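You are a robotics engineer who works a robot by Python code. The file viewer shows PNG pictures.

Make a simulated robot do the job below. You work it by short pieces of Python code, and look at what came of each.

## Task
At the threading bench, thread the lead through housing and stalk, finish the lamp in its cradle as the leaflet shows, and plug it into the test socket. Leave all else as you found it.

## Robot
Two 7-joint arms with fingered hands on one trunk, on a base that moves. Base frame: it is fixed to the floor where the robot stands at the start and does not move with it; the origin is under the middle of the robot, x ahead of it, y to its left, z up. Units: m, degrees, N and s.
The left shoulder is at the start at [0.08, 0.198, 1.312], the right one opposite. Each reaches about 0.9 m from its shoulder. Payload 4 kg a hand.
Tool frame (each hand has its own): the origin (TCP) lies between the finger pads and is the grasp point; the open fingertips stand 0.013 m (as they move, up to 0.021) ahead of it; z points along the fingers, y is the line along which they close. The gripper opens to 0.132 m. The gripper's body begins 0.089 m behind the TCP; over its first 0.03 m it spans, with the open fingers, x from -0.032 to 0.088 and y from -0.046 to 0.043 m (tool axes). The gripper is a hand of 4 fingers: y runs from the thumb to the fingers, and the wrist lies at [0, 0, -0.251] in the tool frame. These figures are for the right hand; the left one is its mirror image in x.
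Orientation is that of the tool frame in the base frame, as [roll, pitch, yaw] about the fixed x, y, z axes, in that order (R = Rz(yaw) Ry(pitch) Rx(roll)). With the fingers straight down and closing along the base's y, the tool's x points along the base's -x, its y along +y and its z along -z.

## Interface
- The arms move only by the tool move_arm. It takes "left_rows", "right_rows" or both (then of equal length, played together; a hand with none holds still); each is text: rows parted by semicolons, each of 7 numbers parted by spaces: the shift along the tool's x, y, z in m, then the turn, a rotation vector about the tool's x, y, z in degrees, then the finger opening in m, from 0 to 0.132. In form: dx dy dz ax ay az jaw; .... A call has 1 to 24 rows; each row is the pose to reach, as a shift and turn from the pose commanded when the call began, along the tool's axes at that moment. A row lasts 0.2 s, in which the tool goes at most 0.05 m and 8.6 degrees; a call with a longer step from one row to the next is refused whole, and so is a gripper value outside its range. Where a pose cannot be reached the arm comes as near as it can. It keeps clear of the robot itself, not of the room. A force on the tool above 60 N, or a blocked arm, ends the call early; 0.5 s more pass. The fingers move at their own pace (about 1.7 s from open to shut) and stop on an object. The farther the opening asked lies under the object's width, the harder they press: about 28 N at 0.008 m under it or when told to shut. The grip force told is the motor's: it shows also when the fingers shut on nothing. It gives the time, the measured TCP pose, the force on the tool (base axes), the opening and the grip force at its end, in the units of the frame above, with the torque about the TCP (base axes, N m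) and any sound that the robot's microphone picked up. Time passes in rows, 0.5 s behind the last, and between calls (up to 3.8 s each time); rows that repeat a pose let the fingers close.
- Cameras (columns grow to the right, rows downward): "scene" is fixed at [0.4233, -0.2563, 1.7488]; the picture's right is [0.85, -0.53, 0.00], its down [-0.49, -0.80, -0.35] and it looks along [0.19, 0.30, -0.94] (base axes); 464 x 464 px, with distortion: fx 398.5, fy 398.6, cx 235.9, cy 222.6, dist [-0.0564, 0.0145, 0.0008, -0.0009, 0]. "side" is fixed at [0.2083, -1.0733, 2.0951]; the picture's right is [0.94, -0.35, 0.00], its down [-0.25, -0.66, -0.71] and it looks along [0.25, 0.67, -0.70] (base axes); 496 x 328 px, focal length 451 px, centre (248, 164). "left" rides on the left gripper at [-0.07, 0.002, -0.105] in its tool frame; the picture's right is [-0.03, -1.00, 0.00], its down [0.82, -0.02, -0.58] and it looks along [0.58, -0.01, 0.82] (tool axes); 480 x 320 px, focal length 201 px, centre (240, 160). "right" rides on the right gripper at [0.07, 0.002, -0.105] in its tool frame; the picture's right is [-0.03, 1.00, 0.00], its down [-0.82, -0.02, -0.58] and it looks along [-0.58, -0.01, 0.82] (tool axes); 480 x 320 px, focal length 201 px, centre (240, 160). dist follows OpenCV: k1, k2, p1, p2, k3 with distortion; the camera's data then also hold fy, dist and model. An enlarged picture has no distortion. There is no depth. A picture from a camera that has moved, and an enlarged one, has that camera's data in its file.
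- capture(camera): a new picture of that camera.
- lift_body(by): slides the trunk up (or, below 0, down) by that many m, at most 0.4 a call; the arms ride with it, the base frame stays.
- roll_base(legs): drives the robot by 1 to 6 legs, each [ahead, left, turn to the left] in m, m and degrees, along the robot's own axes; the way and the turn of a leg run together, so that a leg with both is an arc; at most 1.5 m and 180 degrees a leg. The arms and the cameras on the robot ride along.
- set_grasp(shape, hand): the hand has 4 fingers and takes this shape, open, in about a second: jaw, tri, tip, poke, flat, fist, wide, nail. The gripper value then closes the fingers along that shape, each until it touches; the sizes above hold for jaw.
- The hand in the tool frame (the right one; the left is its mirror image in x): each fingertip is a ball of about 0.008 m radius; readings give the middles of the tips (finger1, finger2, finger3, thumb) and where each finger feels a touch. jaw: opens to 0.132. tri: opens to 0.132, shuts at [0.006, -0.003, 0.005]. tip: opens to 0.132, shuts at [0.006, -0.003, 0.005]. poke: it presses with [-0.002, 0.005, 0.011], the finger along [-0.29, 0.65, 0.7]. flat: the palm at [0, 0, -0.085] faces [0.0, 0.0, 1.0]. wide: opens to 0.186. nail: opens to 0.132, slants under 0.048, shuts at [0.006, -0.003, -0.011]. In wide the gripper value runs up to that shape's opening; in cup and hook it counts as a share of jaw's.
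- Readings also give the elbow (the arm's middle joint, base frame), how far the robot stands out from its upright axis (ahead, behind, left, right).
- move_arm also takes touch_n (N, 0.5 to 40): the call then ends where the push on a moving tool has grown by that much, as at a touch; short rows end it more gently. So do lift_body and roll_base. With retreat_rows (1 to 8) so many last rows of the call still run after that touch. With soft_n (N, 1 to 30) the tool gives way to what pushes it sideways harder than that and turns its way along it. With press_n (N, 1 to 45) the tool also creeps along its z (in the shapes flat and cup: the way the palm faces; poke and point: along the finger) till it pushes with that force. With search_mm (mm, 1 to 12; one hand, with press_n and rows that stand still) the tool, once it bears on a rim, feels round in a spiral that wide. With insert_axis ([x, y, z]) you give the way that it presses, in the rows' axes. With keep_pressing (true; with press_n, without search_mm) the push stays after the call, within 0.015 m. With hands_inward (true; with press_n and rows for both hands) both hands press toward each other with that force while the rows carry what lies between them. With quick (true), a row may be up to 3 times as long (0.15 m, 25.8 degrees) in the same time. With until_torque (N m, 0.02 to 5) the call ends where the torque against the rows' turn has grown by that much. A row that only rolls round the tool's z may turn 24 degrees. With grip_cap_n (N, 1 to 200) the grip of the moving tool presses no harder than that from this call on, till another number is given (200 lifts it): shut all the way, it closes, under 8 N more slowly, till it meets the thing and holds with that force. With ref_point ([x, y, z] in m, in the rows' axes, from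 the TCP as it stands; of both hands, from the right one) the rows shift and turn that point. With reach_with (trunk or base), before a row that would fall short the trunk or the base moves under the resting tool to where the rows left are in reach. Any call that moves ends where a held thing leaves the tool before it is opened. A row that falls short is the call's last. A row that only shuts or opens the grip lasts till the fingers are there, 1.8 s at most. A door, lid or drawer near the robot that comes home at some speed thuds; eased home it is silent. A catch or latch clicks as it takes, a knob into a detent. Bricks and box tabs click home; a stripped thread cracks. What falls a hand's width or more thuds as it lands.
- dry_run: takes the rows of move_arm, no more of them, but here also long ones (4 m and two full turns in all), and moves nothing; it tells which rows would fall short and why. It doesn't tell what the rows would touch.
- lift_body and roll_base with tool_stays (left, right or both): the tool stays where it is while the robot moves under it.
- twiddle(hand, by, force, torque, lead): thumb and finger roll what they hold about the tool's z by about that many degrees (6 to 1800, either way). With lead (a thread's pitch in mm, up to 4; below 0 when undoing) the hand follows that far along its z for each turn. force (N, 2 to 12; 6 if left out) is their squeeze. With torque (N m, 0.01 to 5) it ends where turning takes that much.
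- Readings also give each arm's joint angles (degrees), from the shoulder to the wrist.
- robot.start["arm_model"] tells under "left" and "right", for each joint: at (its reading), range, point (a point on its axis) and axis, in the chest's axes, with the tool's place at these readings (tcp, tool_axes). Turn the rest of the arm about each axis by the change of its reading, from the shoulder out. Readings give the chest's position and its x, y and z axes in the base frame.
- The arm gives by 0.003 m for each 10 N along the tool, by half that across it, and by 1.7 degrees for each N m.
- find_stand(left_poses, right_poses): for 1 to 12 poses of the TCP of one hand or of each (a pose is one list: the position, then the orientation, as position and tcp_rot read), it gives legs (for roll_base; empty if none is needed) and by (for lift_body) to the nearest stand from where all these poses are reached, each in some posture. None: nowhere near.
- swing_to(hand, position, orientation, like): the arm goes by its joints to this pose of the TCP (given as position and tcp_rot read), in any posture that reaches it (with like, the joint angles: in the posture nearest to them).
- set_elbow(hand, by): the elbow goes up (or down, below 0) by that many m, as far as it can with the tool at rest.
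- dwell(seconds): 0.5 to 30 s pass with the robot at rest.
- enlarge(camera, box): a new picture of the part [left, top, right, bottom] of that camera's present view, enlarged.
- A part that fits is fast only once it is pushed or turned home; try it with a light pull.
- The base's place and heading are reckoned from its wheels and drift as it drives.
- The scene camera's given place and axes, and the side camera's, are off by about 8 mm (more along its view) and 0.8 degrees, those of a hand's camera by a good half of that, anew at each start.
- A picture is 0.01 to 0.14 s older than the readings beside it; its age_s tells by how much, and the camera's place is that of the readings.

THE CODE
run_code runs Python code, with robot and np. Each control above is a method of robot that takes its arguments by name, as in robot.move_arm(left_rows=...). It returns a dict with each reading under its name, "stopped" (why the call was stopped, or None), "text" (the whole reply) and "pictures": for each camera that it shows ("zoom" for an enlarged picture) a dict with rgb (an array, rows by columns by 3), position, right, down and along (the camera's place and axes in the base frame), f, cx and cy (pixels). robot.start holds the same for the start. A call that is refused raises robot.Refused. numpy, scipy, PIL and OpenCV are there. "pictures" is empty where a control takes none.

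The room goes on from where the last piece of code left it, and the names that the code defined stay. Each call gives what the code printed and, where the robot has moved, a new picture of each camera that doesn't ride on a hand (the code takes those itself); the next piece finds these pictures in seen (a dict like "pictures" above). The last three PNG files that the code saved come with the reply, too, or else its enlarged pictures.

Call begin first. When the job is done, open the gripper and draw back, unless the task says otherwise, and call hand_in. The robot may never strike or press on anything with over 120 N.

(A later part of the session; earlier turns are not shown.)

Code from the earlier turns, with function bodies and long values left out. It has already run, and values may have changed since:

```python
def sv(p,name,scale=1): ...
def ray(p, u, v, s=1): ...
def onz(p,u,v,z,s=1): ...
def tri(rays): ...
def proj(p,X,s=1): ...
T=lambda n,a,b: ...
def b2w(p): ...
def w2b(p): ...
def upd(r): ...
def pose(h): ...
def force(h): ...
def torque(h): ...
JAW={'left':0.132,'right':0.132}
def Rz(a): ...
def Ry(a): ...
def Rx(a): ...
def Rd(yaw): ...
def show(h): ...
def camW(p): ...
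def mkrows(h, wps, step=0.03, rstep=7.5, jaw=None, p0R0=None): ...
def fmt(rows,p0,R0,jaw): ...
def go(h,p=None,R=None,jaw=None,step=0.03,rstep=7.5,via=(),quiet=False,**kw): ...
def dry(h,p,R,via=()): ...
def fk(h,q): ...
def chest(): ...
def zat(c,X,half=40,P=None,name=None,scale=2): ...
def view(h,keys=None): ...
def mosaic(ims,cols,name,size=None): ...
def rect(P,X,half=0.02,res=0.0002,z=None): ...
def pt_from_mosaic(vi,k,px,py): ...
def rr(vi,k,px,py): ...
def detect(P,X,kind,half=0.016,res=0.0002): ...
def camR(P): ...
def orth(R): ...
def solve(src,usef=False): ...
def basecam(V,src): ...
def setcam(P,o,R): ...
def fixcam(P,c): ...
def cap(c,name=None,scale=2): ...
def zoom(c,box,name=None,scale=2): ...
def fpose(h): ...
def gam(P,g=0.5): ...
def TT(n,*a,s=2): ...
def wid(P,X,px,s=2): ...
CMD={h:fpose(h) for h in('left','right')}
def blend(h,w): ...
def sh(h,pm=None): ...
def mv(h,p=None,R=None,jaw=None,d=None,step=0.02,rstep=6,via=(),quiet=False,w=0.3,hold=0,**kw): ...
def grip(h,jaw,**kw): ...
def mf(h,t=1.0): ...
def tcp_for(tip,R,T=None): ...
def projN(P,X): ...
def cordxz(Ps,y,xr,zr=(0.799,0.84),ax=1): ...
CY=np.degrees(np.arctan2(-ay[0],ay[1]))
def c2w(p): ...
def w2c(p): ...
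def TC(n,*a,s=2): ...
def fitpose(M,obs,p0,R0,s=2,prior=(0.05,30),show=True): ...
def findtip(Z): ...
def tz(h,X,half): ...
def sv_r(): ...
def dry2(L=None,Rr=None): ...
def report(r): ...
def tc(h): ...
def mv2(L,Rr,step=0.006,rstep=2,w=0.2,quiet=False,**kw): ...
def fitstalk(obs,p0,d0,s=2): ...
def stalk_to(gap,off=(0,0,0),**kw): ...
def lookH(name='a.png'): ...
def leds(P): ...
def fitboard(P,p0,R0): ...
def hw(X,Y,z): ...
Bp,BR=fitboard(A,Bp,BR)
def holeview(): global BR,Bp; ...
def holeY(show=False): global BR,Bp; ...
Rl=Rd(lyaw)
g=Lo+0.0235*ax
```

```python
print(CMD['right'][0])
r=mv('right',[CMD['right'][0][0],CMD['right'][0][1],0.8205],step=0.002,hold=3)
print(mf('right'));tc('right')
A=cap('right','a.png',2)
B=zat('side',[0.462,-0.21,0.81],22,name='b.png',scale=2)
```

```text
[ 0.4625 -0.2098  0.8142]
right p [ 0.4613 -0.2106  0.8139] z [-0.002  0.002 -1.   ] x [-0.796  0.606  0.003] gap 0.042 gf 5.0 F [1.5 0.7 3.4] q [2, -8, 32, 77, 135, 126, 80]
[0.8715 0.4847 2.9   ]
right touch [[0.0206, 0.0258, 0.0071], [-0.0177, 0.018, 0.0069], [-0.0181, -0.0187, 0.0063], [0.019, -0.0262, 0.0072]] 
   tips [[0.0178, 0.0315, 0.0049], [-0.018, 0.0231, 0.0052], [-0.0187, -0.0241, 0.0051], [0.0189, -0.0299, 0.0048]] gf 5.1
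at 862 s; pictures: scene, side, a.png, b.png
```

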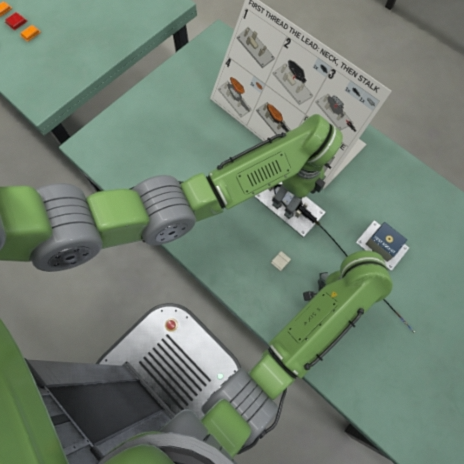

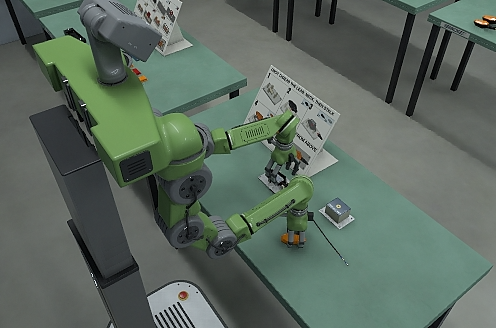

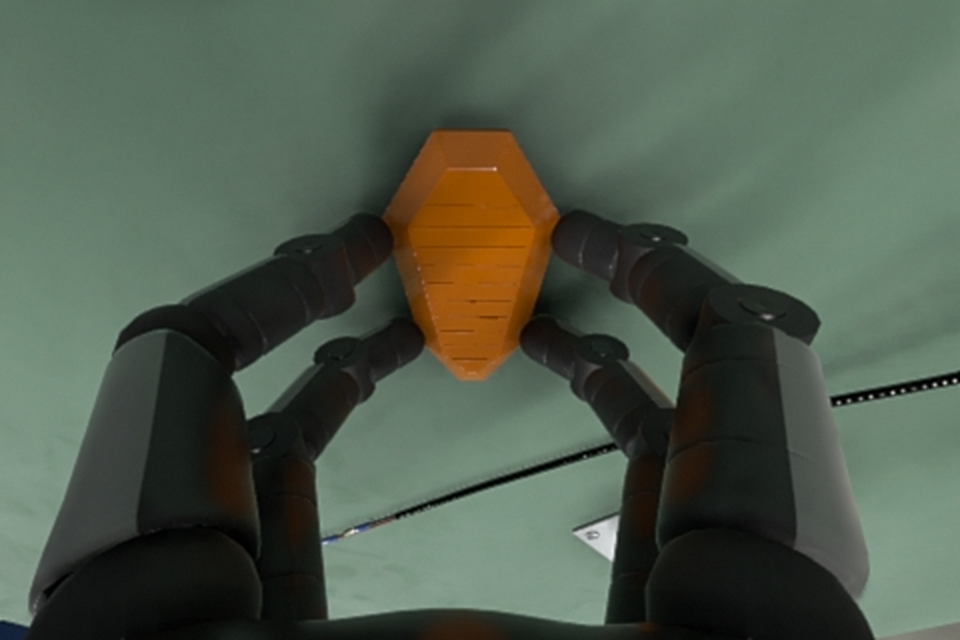

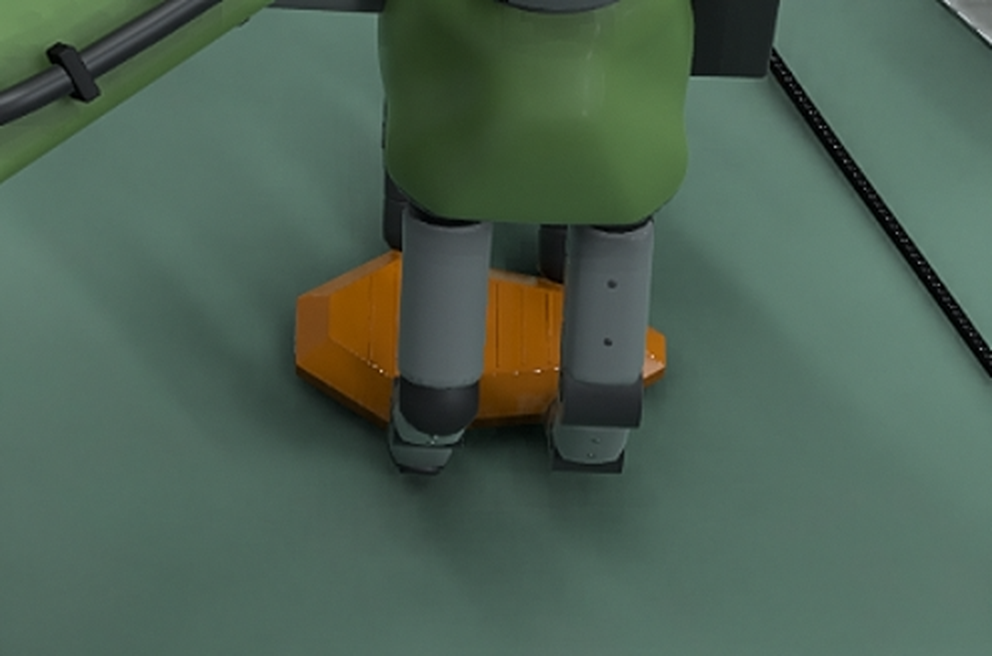

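```python
p,R=fpose('right'); CMD['right']=(p-np.array([0,0,0.0008]),CMD['right'][1])
r=mv('right',d=[0,0,0.007],step=0.002,hold=3)
print(mf('right'));tc('right')
A=cap('right','a.png',2)
B=zat('side',[0.462,-0.21,0.81],22,name='b.png',scale=2)
```

```text
right p [ 0.4615 -0.2103  0.82  ] z [-0.002  0.002 -1.   ] x [-0.796  0.605  0.003] gap 0.0415 gf 4.6 F [1.2 0.5 0.6] q [2, -9, 33, 78, 134, 128, 79]
[-0.1165 -0.0108 -0.01  ]
right touch [[0.0199, 0.0256, 0.0081], [-0.0171, 0.0188, 0.0081], [-0.0174, -0.0182, 0.0076], [0.019, -0.0254, 0.0077]] 
   tips [[0.0178, 0.0315, 0.0049], [-0.018, 0.0231, 0.0052], [-0.0187, -0.0241, 0.0051], [0.0189, -0.0299, 0.0048]] gf 4.6
at 864 s; pictures: scene, side, a.png, b.png
```

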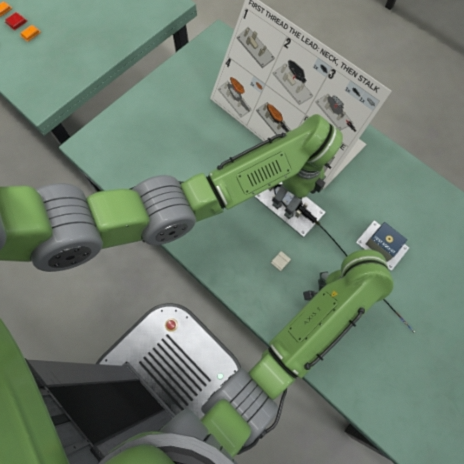

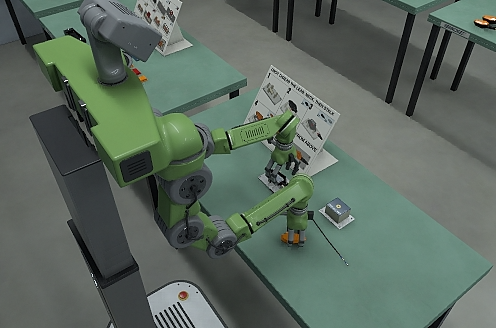

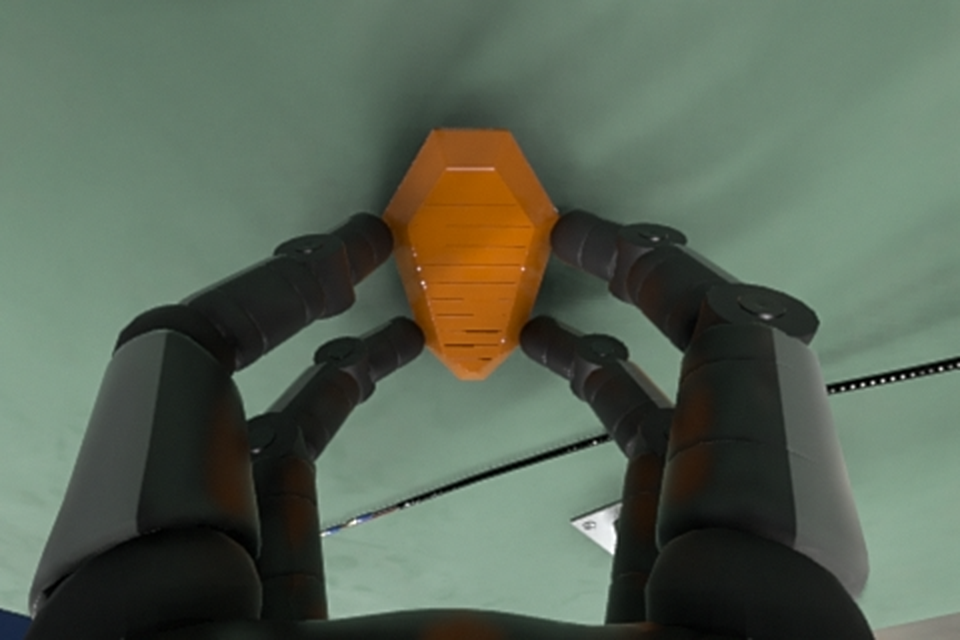

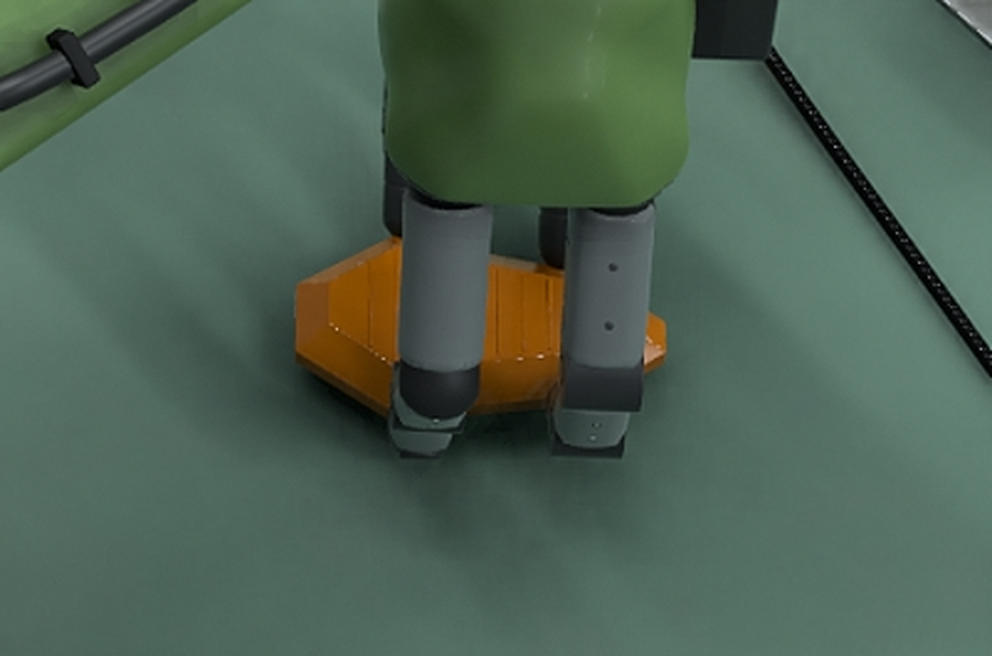

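```python
def lensmask(A):
    im=A['rgb'].astype(float)
    return (im[...,0]>im[...,1]*1.25)&(im[...,0]>im[...,2]*1.8)&(im[...,0]>90)
def lensinfo():
    A=zoom('right',[180,55,300,200]); m=lensmask(A); ys,xs=np.nonzero(m)
    return A,(round(xs.mean(),2),round(ys.mean(),2),ys.min(),ys.max(),m.sum())
A,i0=lensinfo(); print(i0)
for k in range(3):
    r=mv('right',d=[0,0,0],hold=20,quiet=True)
    A,i1=lensinfo(); print(i1); tc('right')
sv(gam(A,0.9),'a.png',3)
```

```text
(np.float64(231.87), np.float64(148.05), np.int64(21), np.int64(319), np.int64(35429))
(np.float64(228.49), np.float64(131.88), np.int64(12), np.int64(319), np.int64(30115))
right touch [[0.0232, 0.0226, 0.0122], [-0.0138, 0.0154, 0.0137], [-0.0136, -0.0166, 0.0131], [0.0195, -0.0189, 0.0093]] 
   tips [[0.0186, 0.0224, 0.0042], [-0.0185, 0.017, 0.0042], [-0.0182, -0.0178, 0.0043], [0.0196, -0.0231, 0.0038]] gf 5.3
(np.float64(229.38), np.float64(131.16), np.int64(12), np.int64(319), np.int64(29324))
right touch [[0.0224, 0.0232, 0.0135], [-0.0142, 0.0161, 0.013], [-0.0142, -0.0175, 0.013], [0.0189, -0.019, 0.0092]] 
   tips [[0.0186, 0.0224, 0.0042], [-0.0185, 0.017, 0.0042], [-0.0182, -0.0178, 0.0043], [0.0196, -0.0231, 0.0038]] gf 5.0
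(np.float64(228.3), np.float64(132.04), np.int64(12), np.int64(319), np.int64(30318))
right touch [[0.0226, 0.0221, 0.0131], [-0.0142, 0.0156, 0.0129], [-0.0141, -0.0164, 0.0128], [0.0185, -0.0196, 0.0087]] 
   tips [[0.0186, 0.0224, 0.0042], [-0.0185, 0.017, 0.0042], [-0.0182, -0.0178, 0.0043], [0.0196, -0.0231, 0.0038]] gf 4.4
at 877 s; pictures: scene, side, a.png
```

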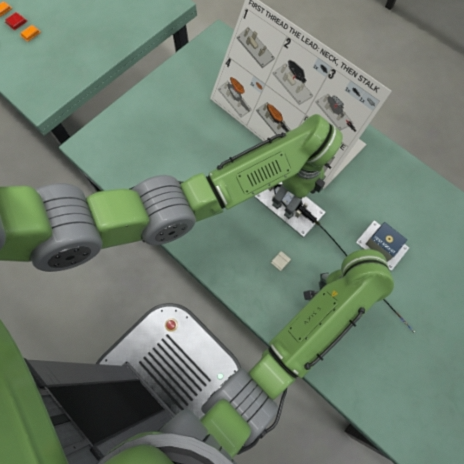

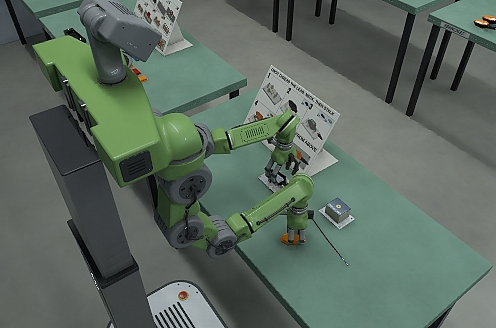

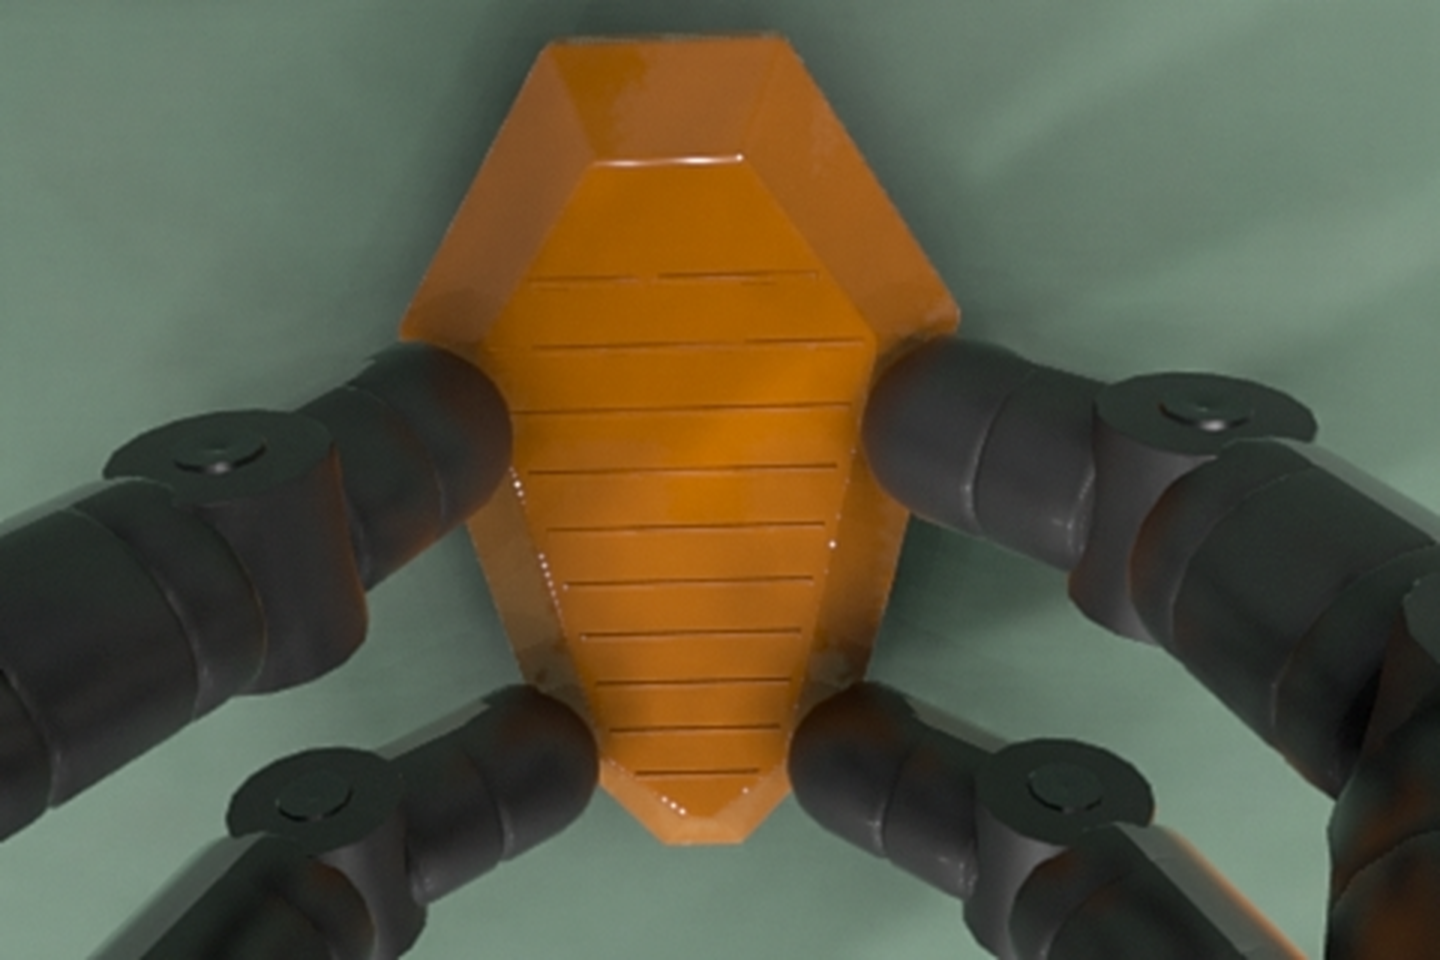

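```python
r=grip('right',0.062,hold=5)
r=mv('right',d=[0,0,0.05],step=0.01)
rr=robot.set_grasp(shape='nail',hand='right'); upd(rr); JAW['right']=0.132
for o in [0.08,0.065,0.056,0.052,0.048,0.043]:
    r=grip('right',o,hold=5); tc('right')
A=cap('right','a.png',2)
B=zat('left',CMD['right'][0],35); sv(gam(B,0.7),'b.png',2)
```

```text
right p [ 0.4615 -0.2102  0.82  ] z [-0.002  0.002 -1.   ] x [-0.796  0.606  0.003] gap 0.0616 gf 0.0 F [ 0.3 -0.7  0.1] q [2, -9, 33, 78, 134, 128, 79]
right p [ 0.4615 -0.2099  0.8697] z [-0.001  0.003 -1.   ] x [-0.795  0.606  0.002] gap 0.0616 gf 0.1 F [ 0.8 -0.1 -0.5] q [2, -12, 42, 78, 125, 140, 70]
right p [ 0.4618 -0.2099  0.8696] z [-0.002  0.003 -1.   ] x [-0.795  0.606  0.003] gap 0.0808 gf 0.1 F [-0.2  0.7  0.8] q [2, -11, 42, 78, 125, 140, 70]
right touch None 
   tips [[0.0178, 0.0475, 0.0053], [-0.0187, 0.0484, 0.0067], [-0.0172, -0.048, 0.0065], [0.02, -0.048, 0.006]] gf 0.1
right p [ 0.4618 -0.2099  0.8696] z [-0.002  0.003 -1.   ] x [-0.795  0.606  0.003] gap 0.0648 gf 0.1 F [ 0.8 -0.6  0.3] q [2, -11, 42, 78, 125, 140, 70]
right touch None 
   tips [[0.0181, 0.04, 0.0016], [-0.0179, 0.0394, 0.0007], [-0.0177, -0.0398, 0.0007], [0.0192, -0.0395, 0.0001]] gf 0.1
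right p [ 0.4618 -0.2099  0.8696] z [-0.002  0.003 -1.   ] x [-0.795  0.606  0.003] gap 0.0561 gf 0.0 F [-0.2  0.9  0.6] q [2, -11, 42, 78, 125, 140, 70]
right touch None 
   tips [[0.0178, 0.0364, -0.0053], [-0.0176, 0.0361, -0.0044], [-0.0185, -0.0365, -0.0047], [0.019, -0.0371, -0.0049]] gf 0.0
right p [ 0.4618 -0.2099  0.8696] z [-0.002  0.003 -1.   ] x [-0.795  0.606  0.003] gap 0.0507 gf 0.1 F [ 0.3  0.  -0.6] q [2, -11, 42, 78, 125, 140, 70]
right touch None 
   tips [[0.0176, 0.0329, -0.0091], [-0.0181, 0.0347, -0.0076], [-0.0184, -0.034, -0.0085], [0.0194, -0.0341, -0.0081]] gf 0.1
right p [ 0.4618 -0.2099  0.8696] z [-0.002  0.003 -1.   ] x [-0.795  0.606  0.003] gap 0.0488 gf 0.0 F [ 0.9 -0.5 -0.7] q [2, -11, 42, 78, 125, 140, 70]
right touch None 
   tips [[0.0185, 0.0322, -0.0098], [-0.018, 0.0316, -0.0107], [-0.0184, -0.0316, -0.0105], [0.0193, -0.0312, -0.0103]] gf 0.0
right p [ 0.4618 -0.2099  0.8696] z [-0.002  0.003 -1.   ] x [-0.795  0.606  0.003] gap 0.043 gf 0.2 F [-0.1 -0.1  0.1] q [2, -11, 42, 78, 125, 140, 70]
right touch None 
   tips [[0.0182, 0.0298, -0.0111], [-0.0182, 0.03, -0.0111], [-0.0187, -0.0299, -0.0105], [0.0183, -0.0287, -0.0117]] gf 0.2
at 893 s; pictures: scene, side, a.png, b.png
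```

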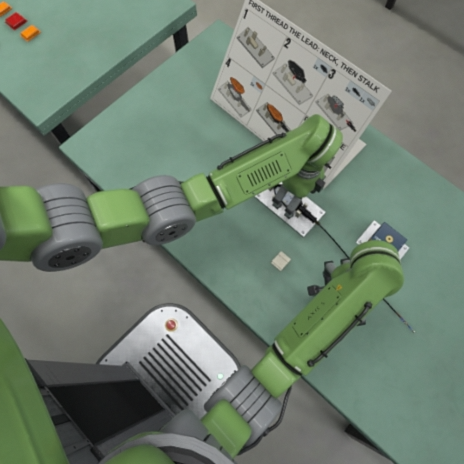

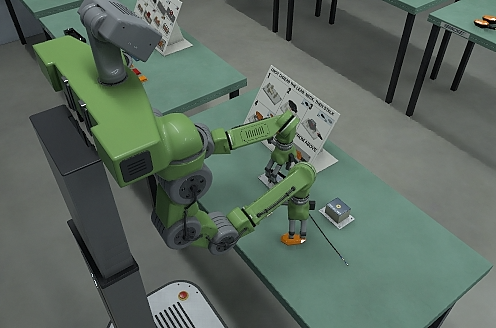

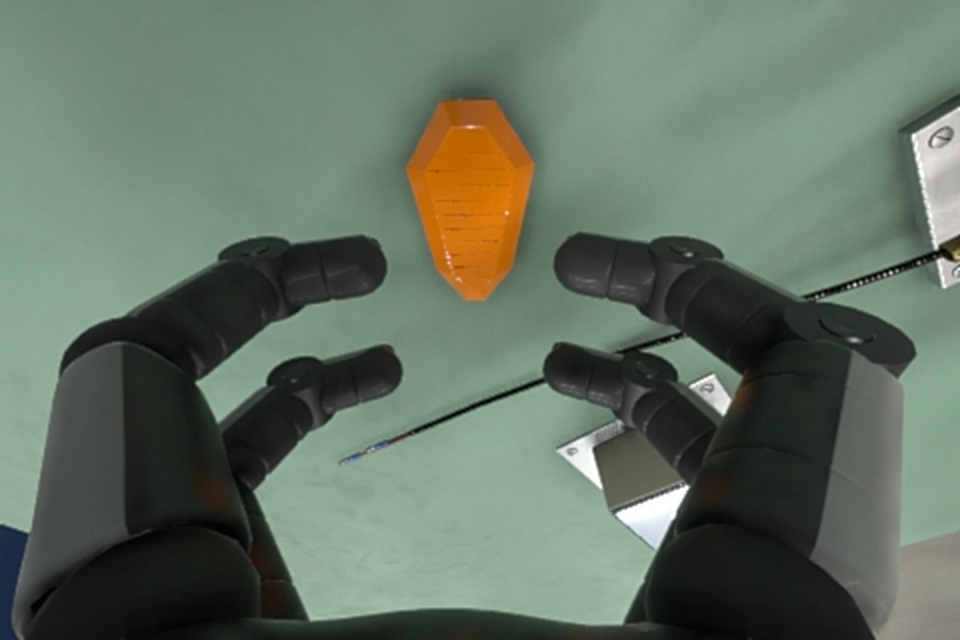

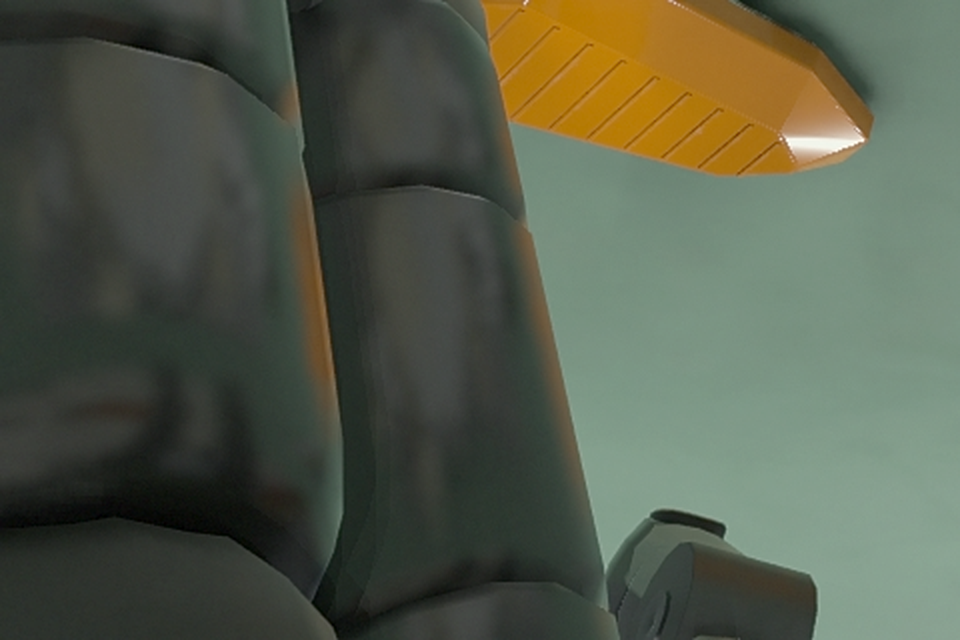

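```python
for o in [0.03,0.015]:
    r=grip('right',o,hold=5); tc('right')
r=grip('right',0.048,hold=6)
L1z=zoom('right',[180,35,300,165]); sv(gam(L1z,0.9),'a.png',3)
```

```text
right p [ 0.4618 -0.2099  0.8696] z [-0.002  0.003 -1.   ] x [-0.795  0.606  0.003] gap 0.0291 gf 0.1 F [-0.1 -0.8  0.1] q [2, -11, 42, 78, 125, 140, 70]
right touch None 
   tips [[0.0178, 0.0232, -0.0101], [-0.0176, 0.0227, -0.0114], [-0.0173, -0.0224, -0.0107], [0.0183, -0.0239, -0.0109]] gf 0.1
right p [ 0.4618 -0.2099  0.8696] z [-0.002  0.003 -1.   ] x [-0.795  0.606  0.003] gap 0.0145 gf 0.1 F [-0.3 -0.   0.2] q [2, -11, 42, 78, 125, 140, 70]
right touch None 
   tips [[0.0189, 0.0149, -0.0112], [-0.0184, 0.0157, -0.0113], [-0.0182, -0.0159, -0.0105], [0.0179, -0.0156, -0.0108]] gf 0.1
right p [ 0.4618 -0.2099  0.8696] z [-0.002  0.003 -1.   ] x [-0.795  0.606  0.003] gap 0.0486 gf 0.0 F [ 1.4 -0.3  0. ] q [2, -11, 42, 78, 125, 140, 70]
at 899 s; pictures: scene, side, a.png
```

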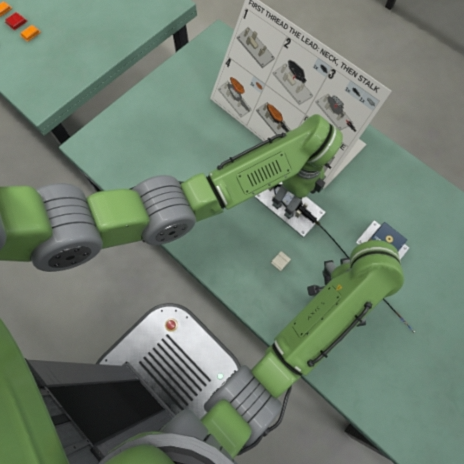

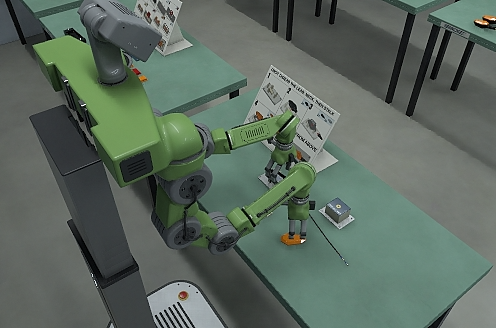

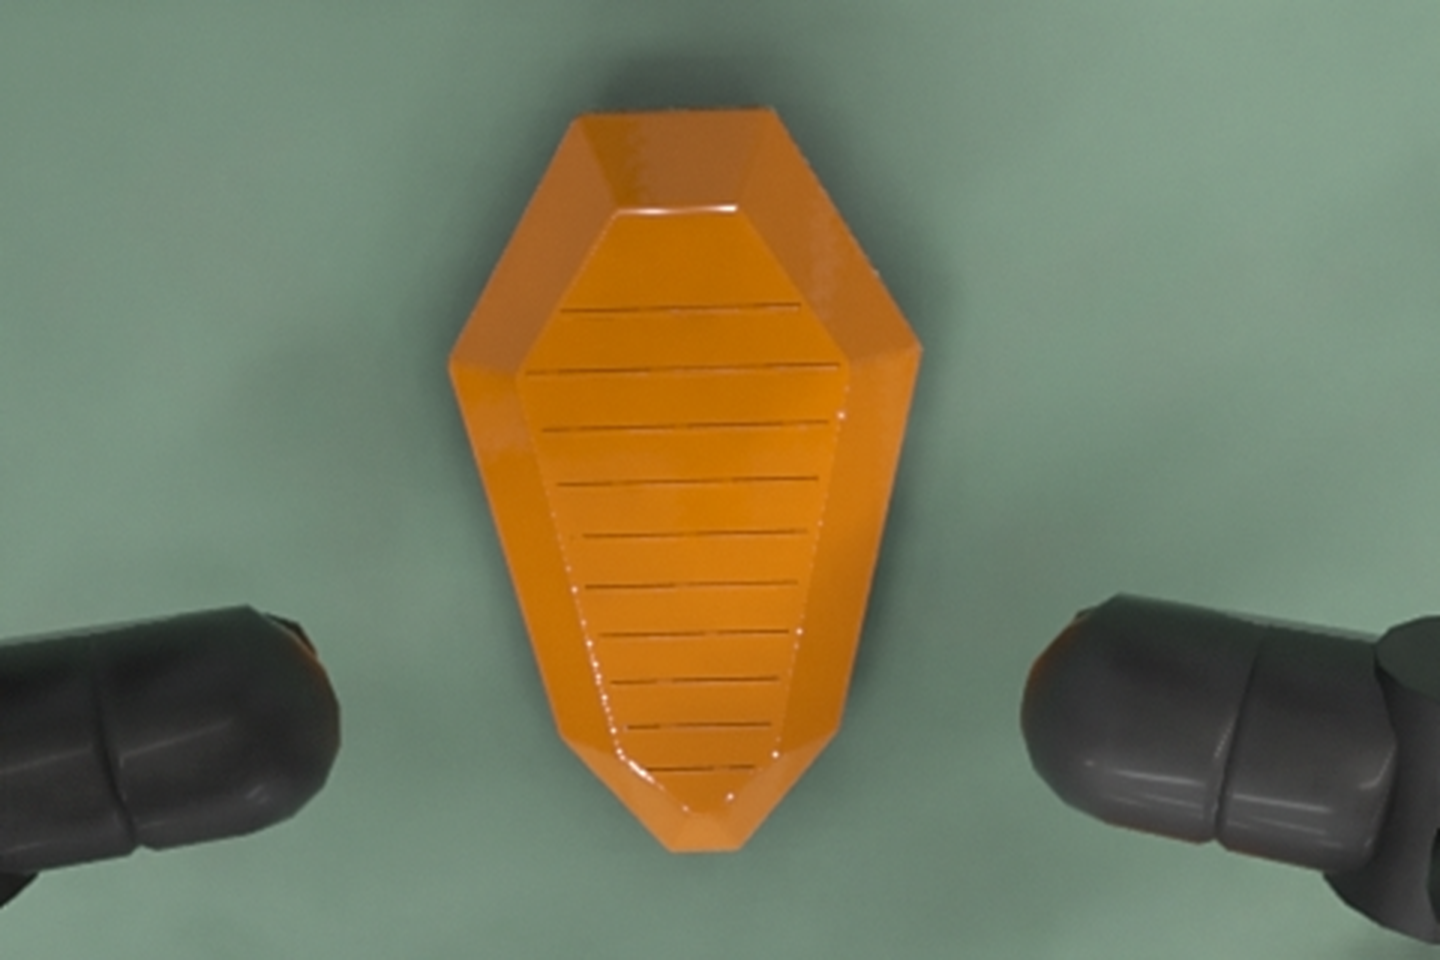

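```python
NM={'rn':[-0.0099,-0.0234,0],'rf':[0.0099,-0.0234,0],'wn':[-0.0258,0,0],'wf':[0.0258,0,0],'fn':[-0.0177,0.0464,0],'ff':[0.0177,0.0464,0],'tn':[-0.0046,0.0637,0],'tf':[0.0046,0.0637,0]}
px={'rf':(577,117),'rn':(776,112),'wf':(448,364),'wn':(922,347),'ff':(558,735),'fn':(838,727),'tf':(672,852),'tn':(741,850)}
Q={k:onz(L1z,u_,v_,0.8065,3) for k,(u_,v_) in px.items()}
for k in Q: print(k,Q[k].round(4))
Lp,LR=fitpose(NM,[(k,L1z,)+px[k] for k in px],np.array([0.4433,-0.197,0.8065]),Rz(-37.4-90),s=3)[:2]
Lo=(Q['wf']+Q['wn'])/2; tipc=(Q['tf']+Q['tn'])/2; rc=(Q['rf']+Q['rn'])/2
ax=(tipc-rc)/np.linalg.norm(tipc-rc); lyaw=np.degrees(np.arctan2(ax[1],ax[0])); print(Lo,lyaw)
Rl=Rd(lyaw); g=Lo+0.0075*ax
r=mv('right',[g[0],g[1],0.83],Rl,step=0.01)
r=mv('right',[g[0],g[1],0.811],Rl,step=0.005,hold=2)
A=cap('right','a.png',2); print(mf('right'))
```

```text
rf [ 0.4174 -0.1897  0.8065]
rn [ 0.4293 -0.174   0.8065]
wf [ 0.4264 -0.2165  0.8065]
wn [ 0.457  -0.1752  0.8065]
ff [ 0.4675 -0.2377  0.8065]
fn [ 0.4887 -0.2093  0.8065]
tf [ 0.4901 -0.2376  0.8065]
tn [ 0.4955 -0.2302  0.8065]
pose [ 0.442 -0.196  0.805] zxy [-127.     0.5   -1.2] res [0.1 0.3 0.2 0.1 0.6 0.3 0.3 0.4]
[ 0.4417 -0.1958  0.8065] -36.85200491650469
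right p [ 0.4472 -0.2003  0.8296] z [-0.004  0.002 -1.   ] x [-0.801  0.599  0.004] gap 0.0486 gf 0.1 F [-0.3  0.1 -0.4] q [0, -12, 35, 81, 132, 131, 78]
right p [ 0.4483 -0.201   0.8101] z [-0.004  0.002 -1.   ] x [-0.8    0.6    0.004] gap 0.0486 gf 0.0 F [-0.5 -0.2  0. ] q [0, -10, 31, 80, 135, 126, 81]
[ 0.3336 -0.3046 -0.13  ]
at 903 s; pictures: scene, side, a.png
```

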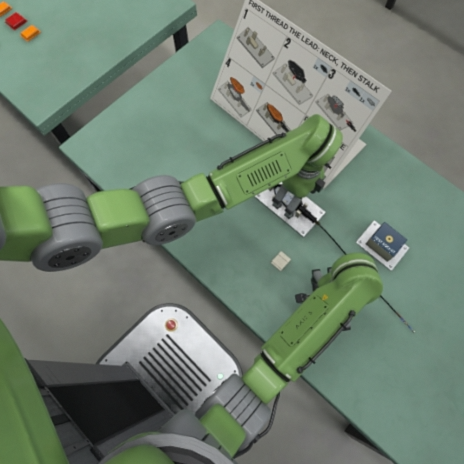

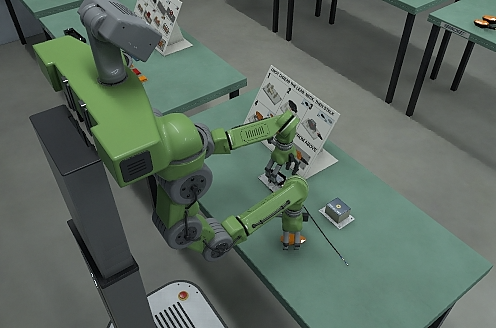

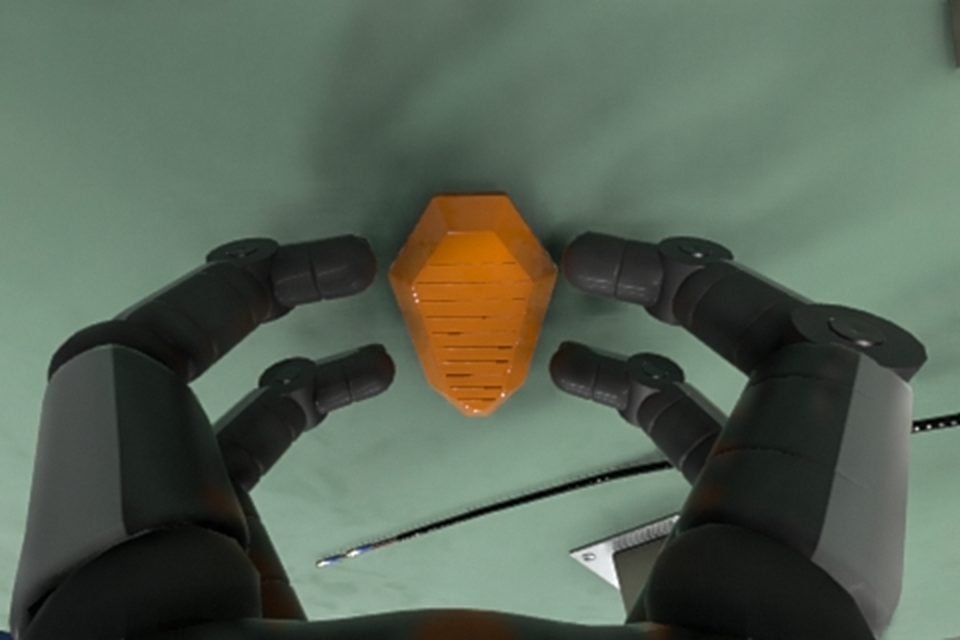

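```python
r=mv('right',[g[0],g[1],0.801],Rl,step=0.003,hold=2); print(mf('right'))
r=mv('right',d=[0,0,0],hold=6,press_n=3)
print(mf('right')); tc('right')
A=cap('right','a.png',2)
r=mv('right',d=[0,0,0],jaw=0.0,hold=10,press_n=3,grip_cap_n=6)
print(mf('right')); tc('right')
A=cap('right','b.png',2)
```

```text
right p [ 0.4472 -0.2007  0.8016] z [-0.003  0.002 -1.   ] x [-0.801  0.599  0.004] gap 0.0486 gf 0.1 F [ 0.1 -0.5  0.6] q [0, -10, 30, 80, 136, 124, 82]
[ 0.3598  0.071  -0.08  ]
right p [ 0.4473 -0.2007  0.7976] z [-0.002  0.001 -1.   ] x [-0.801  0.599  0.002] gap 0.0487 gf 0.2 F [-0.7 -0.8  3.6] q [0, -10, 29, 79, 137, 123, 83]
[-1.0861 -0.7903  3.39  ]
right touch [None, [-0.0186, 0.0283, -0.002], [-0.0184, -0.0283, -0.0018], None] 
   tips [[0.017, 0.0314, -0.0108], [-0.0183, 0.0316, -0.011], [-0.018, -0.0325, -0.0106], [0.0192, -0.0321, -0.0106]] gf 0.1
right p [ 0.4469 -0.201   0.7965] z [-0.002  0.002 -1.   ] x [-0.801  0.599  0.002] gap 0.0375 gf 5.7 F [1.2 0.1 2.3] q [0, -10, 29, 79, 137, 123, 83]
[0.9079 0.8991 2.66  ]
right touch [[0.0158, 0.0195, -0.0105], [-0.0178, 0.0218, -0.0096], [-0.0176, -0.0216, -0.0084], [0.0144, -0.0214, -0.0101]] 
   tips [[0.0179, 0.025, -0.0114], [-0.0188, 0.027, -0.0115], [-0.0193, -0.027, -0.0108], [0.0195, -0.0265, -0.011]] gf 6.0
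at 912 s; pictures: scene, side, a.png, b.png
```

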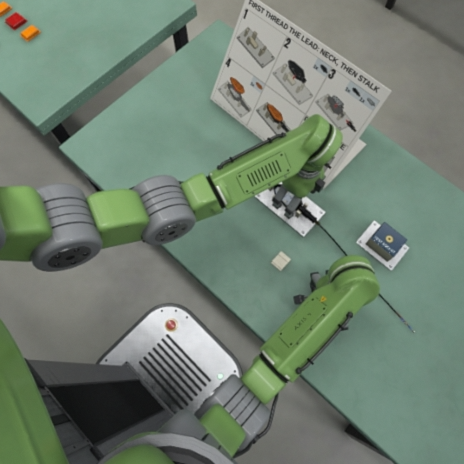

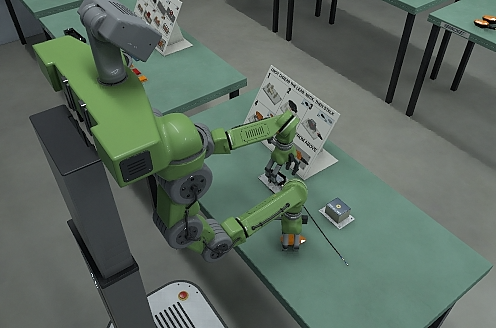

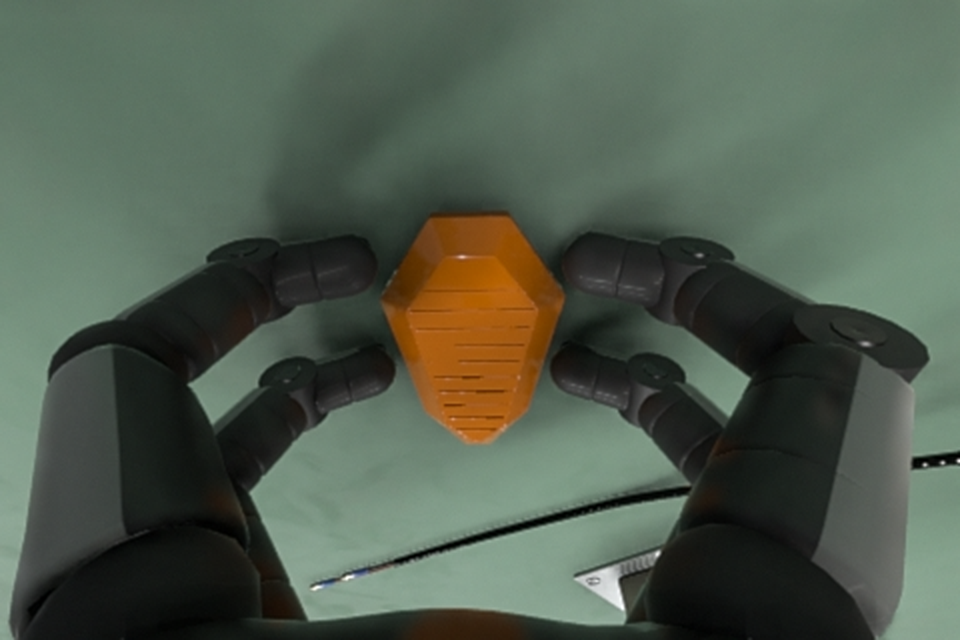

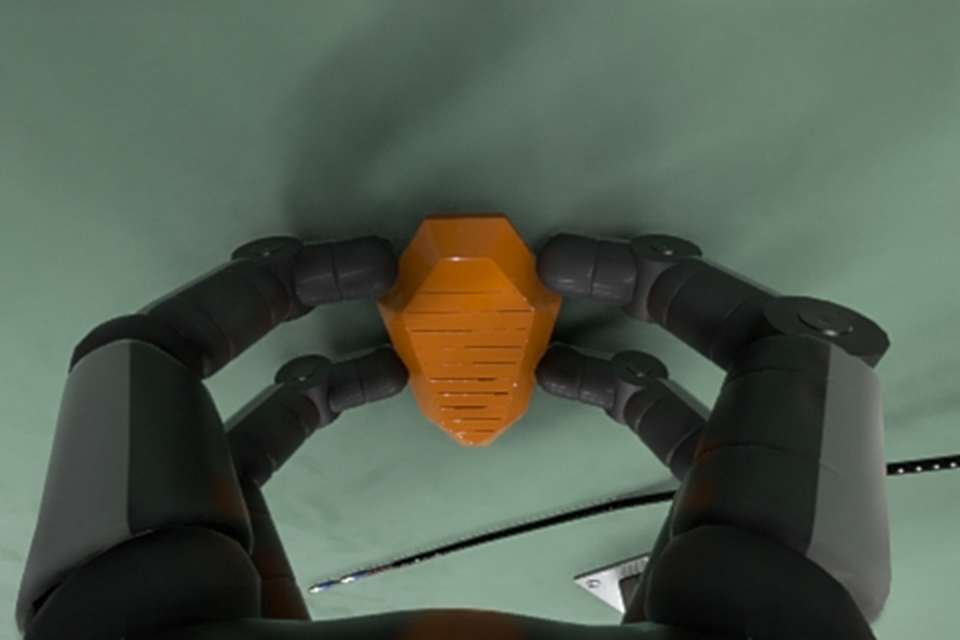

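```python
r=mv('right',d=[0,0,0.009],step=0.002,hold=3)
print(mf('right'));tc('right')
def lensinfo():
    A=zoom('right',[170,95,305,235]); m=lensmask(A); ys,xs=np.nonzero(m)
    return A,(round(xs.mean(),2),round(ys.mean(),2),ys.min(),ys.max(),m.sum())
A,i0=lensinfo(); print(i0)
for k in range(4):
    r=mv('right',d=[0,0,0],hold=20,quiet=True)
    A,i1=lensinfo(); print(i1); tc('right')
sv(gam(A,0.9),'a.png',3)
```

```text
right p [ 0.4474 -0.2011  0.8051] z [ 0.002 -0.003 -1.   ] x [-0.801  0.599 -0.004] gap 0.0374 gf 6.2 F [-0.3 -0.7 -0.5] q [0, -10, 31, 80, 135, 125, 82]
[-0.0496 -0.3075  0.05  ]
right touch [[0.0145, 0.02, -0.0093], [-0.0164, 0.0214, -0.0102], [-0.0175, -0.0226, -0.0101], [0.0153, -0.0206, -0.0104]] 
   tips [[0.0179, 0.025, -0.0114], [-0.0188, 0.027, -0.0115], [-0.0181, -0.0278, -0.0117], [0.0195, -0.0265, -0.011]] gf 6.2
(np.float64(235.79), np.float64(153.37), np.int64(30), np.int64(288), np.int64(34842))
(np.float64(234.78), np.float64(152.91), np.int64(30), np.int64(289), np.int64(35499))
right touch [[0.0152, 0.0204, -0.0106], [-0.0169, 0.0206, -0.0106], [-0.0172, -0.0213, -0.0088], [0.0149, -0.0213, -0.009]] 
   tips [[0.0181, 0.0248, -0.012], [-0.0188, 0.027, -0.0115], [-0.0181, -0.0278, -0.0117], [0.0195, -0.0265, -0.011]] gf 5.8
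(np.float64(235.55), np.float64(153.49), np.int64(29), np.int64(289), np.int64(34992))
right touch [[0.0152, 0.0206, -0.0107], [-0.0169, 0.0214, -0.0093], [-0.0166, -0.0227, -0.0089], [0.0149, -0.0212, -0.0091]] 
   tips [[0.0178, 0.025, -0.0105], [-0.0188, 0.027, -0.0115], [-0.0181, -0.0278, -0.0117], [0.0195, -0.0265, -0.011]] gf 6.2
(np.float64(235.46), np.float64(153.31), np.int64(29), np.int64(289), np.int64(35131))
right touch [[0.015, 0.02, -0.0097], [-0.017, 0.0213, -0.0103], [-0.0174, -0.0226, -0.0089], [0.0147, -0.0209, -0.0094]] 
   tips [[0.0178, 0.025, -0.0105], [-0.0188, 0.027, -0.0115], [-0.0181, -0.0278, -0.0117], [0.0195, -0.0265, -0.011]] gf 6.4
(np.float64(235.57), np.float64(153.44), np.int64(29), np.int64(289), np.int64(35000))
right touch [[0.0143, 0.0201, -0.0107], [-0.0171, 0.0205, -0.0107], [-0.0173, -0.0214, -0.0086], [0.0155, -0.0206, -0.0089]] 
   tips [[0.0178, 0.025, -0.0105], [-0.0188, 0.027, -0.0115], [-0.0181, -0.0278, -0.0117], [0.0195, -0.0265, -0.011]] gf 5.5
at 932 s; pictures: scene, side, a.png
```

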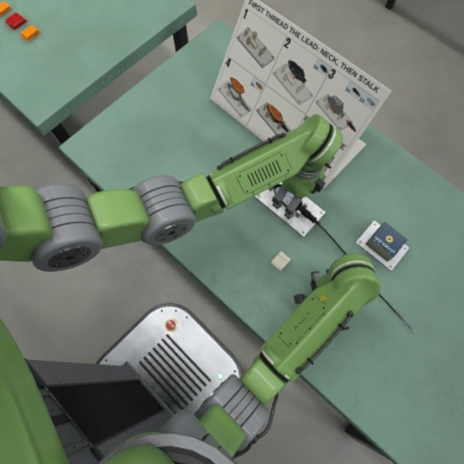

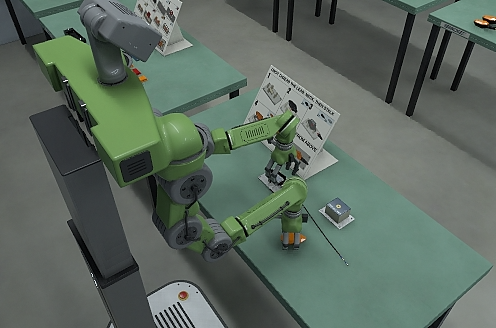

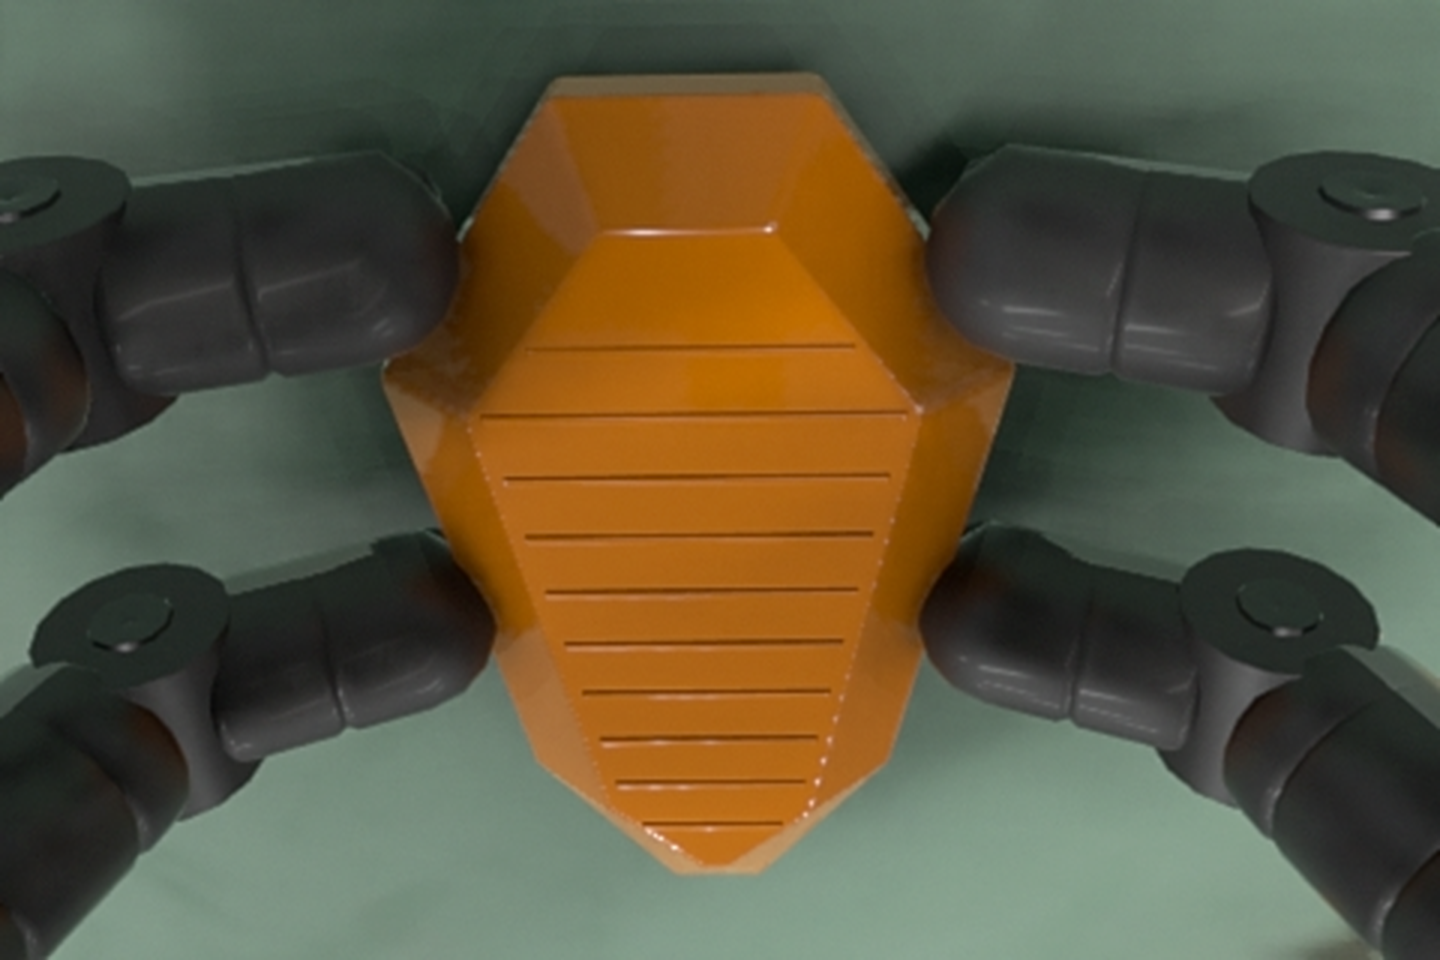

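```python
px={'rf':(553,97),'rn':(823,93),'wf':(383,372),'wn':(1013,368),'ff':(535,760),'fn':(888,760),'tf':(677,873),'tn':(757,872)}
p,R=A['tool']
Lp,LR=fitpose(NM,[(k,A)+px[k] for k in px],Lo+[0,0,0.008],Rz(lyaw-90),s=3)[:2]
LpT=R.T@(Lp-p); LRT=R.T@LR; print(LpT,LRT)
H1=zoom('left',[165,0,325,160]); sv(gam(H1,0.55),'a.png',3)
Bp,BR=fitboard(H1,Bp,BR)
r=mv('left',[0.575,0.20,0.88],Rd(90+CY))
r=mv('left',[0.575,0.20,0.84],Rd(90+CY),hold=2)
B=zat('left',hw(0,0.02,0.841),32); sv(gam(B,0.6),'b.png',2)
```

```text
pose [ 0.4413 -0.1974  0.8127] zxy [-127.1    1.2    0.5] res [0.2 0.1 0.1 0.  0.3 0.1 0.4 0.2]
[ 0.0072 -0.0007 -0.0077] [[ 0.0055 -0.9998  0.0172]
 [-0.9999 -0.0056 -0.0096]
 [ 0.0097 -0.0171 -0.9998]]
pose [0.5805 0.0207 0.8297] zxy [1.8 3.2 0.4] res [0.1 0.  0.1 0.1 0.1 0.  0.1 0.1 0.1]
left p [0.5751 0.1991 0.8772] z [ 0.     0.001 -1.   ] x [ 0.025 -1.    -0.001] gap 0.0699 gf 0.1 F [-0.8 -0.3 -0.1] q [0, 15, 29, 58, 132, 130, -45]
left p [0.5748 0.1993 0.8394] z [-0.001  0.001 -1.   ] x [ 0.026 -1.    -0.001] gap 0.0699 gf 0.1 F [ 0.5  0.3 -0.7] q [0, 17, 24, 57, 138, 121, -40]
at 936 s; pictures: scene, side, a.png, b.png
```

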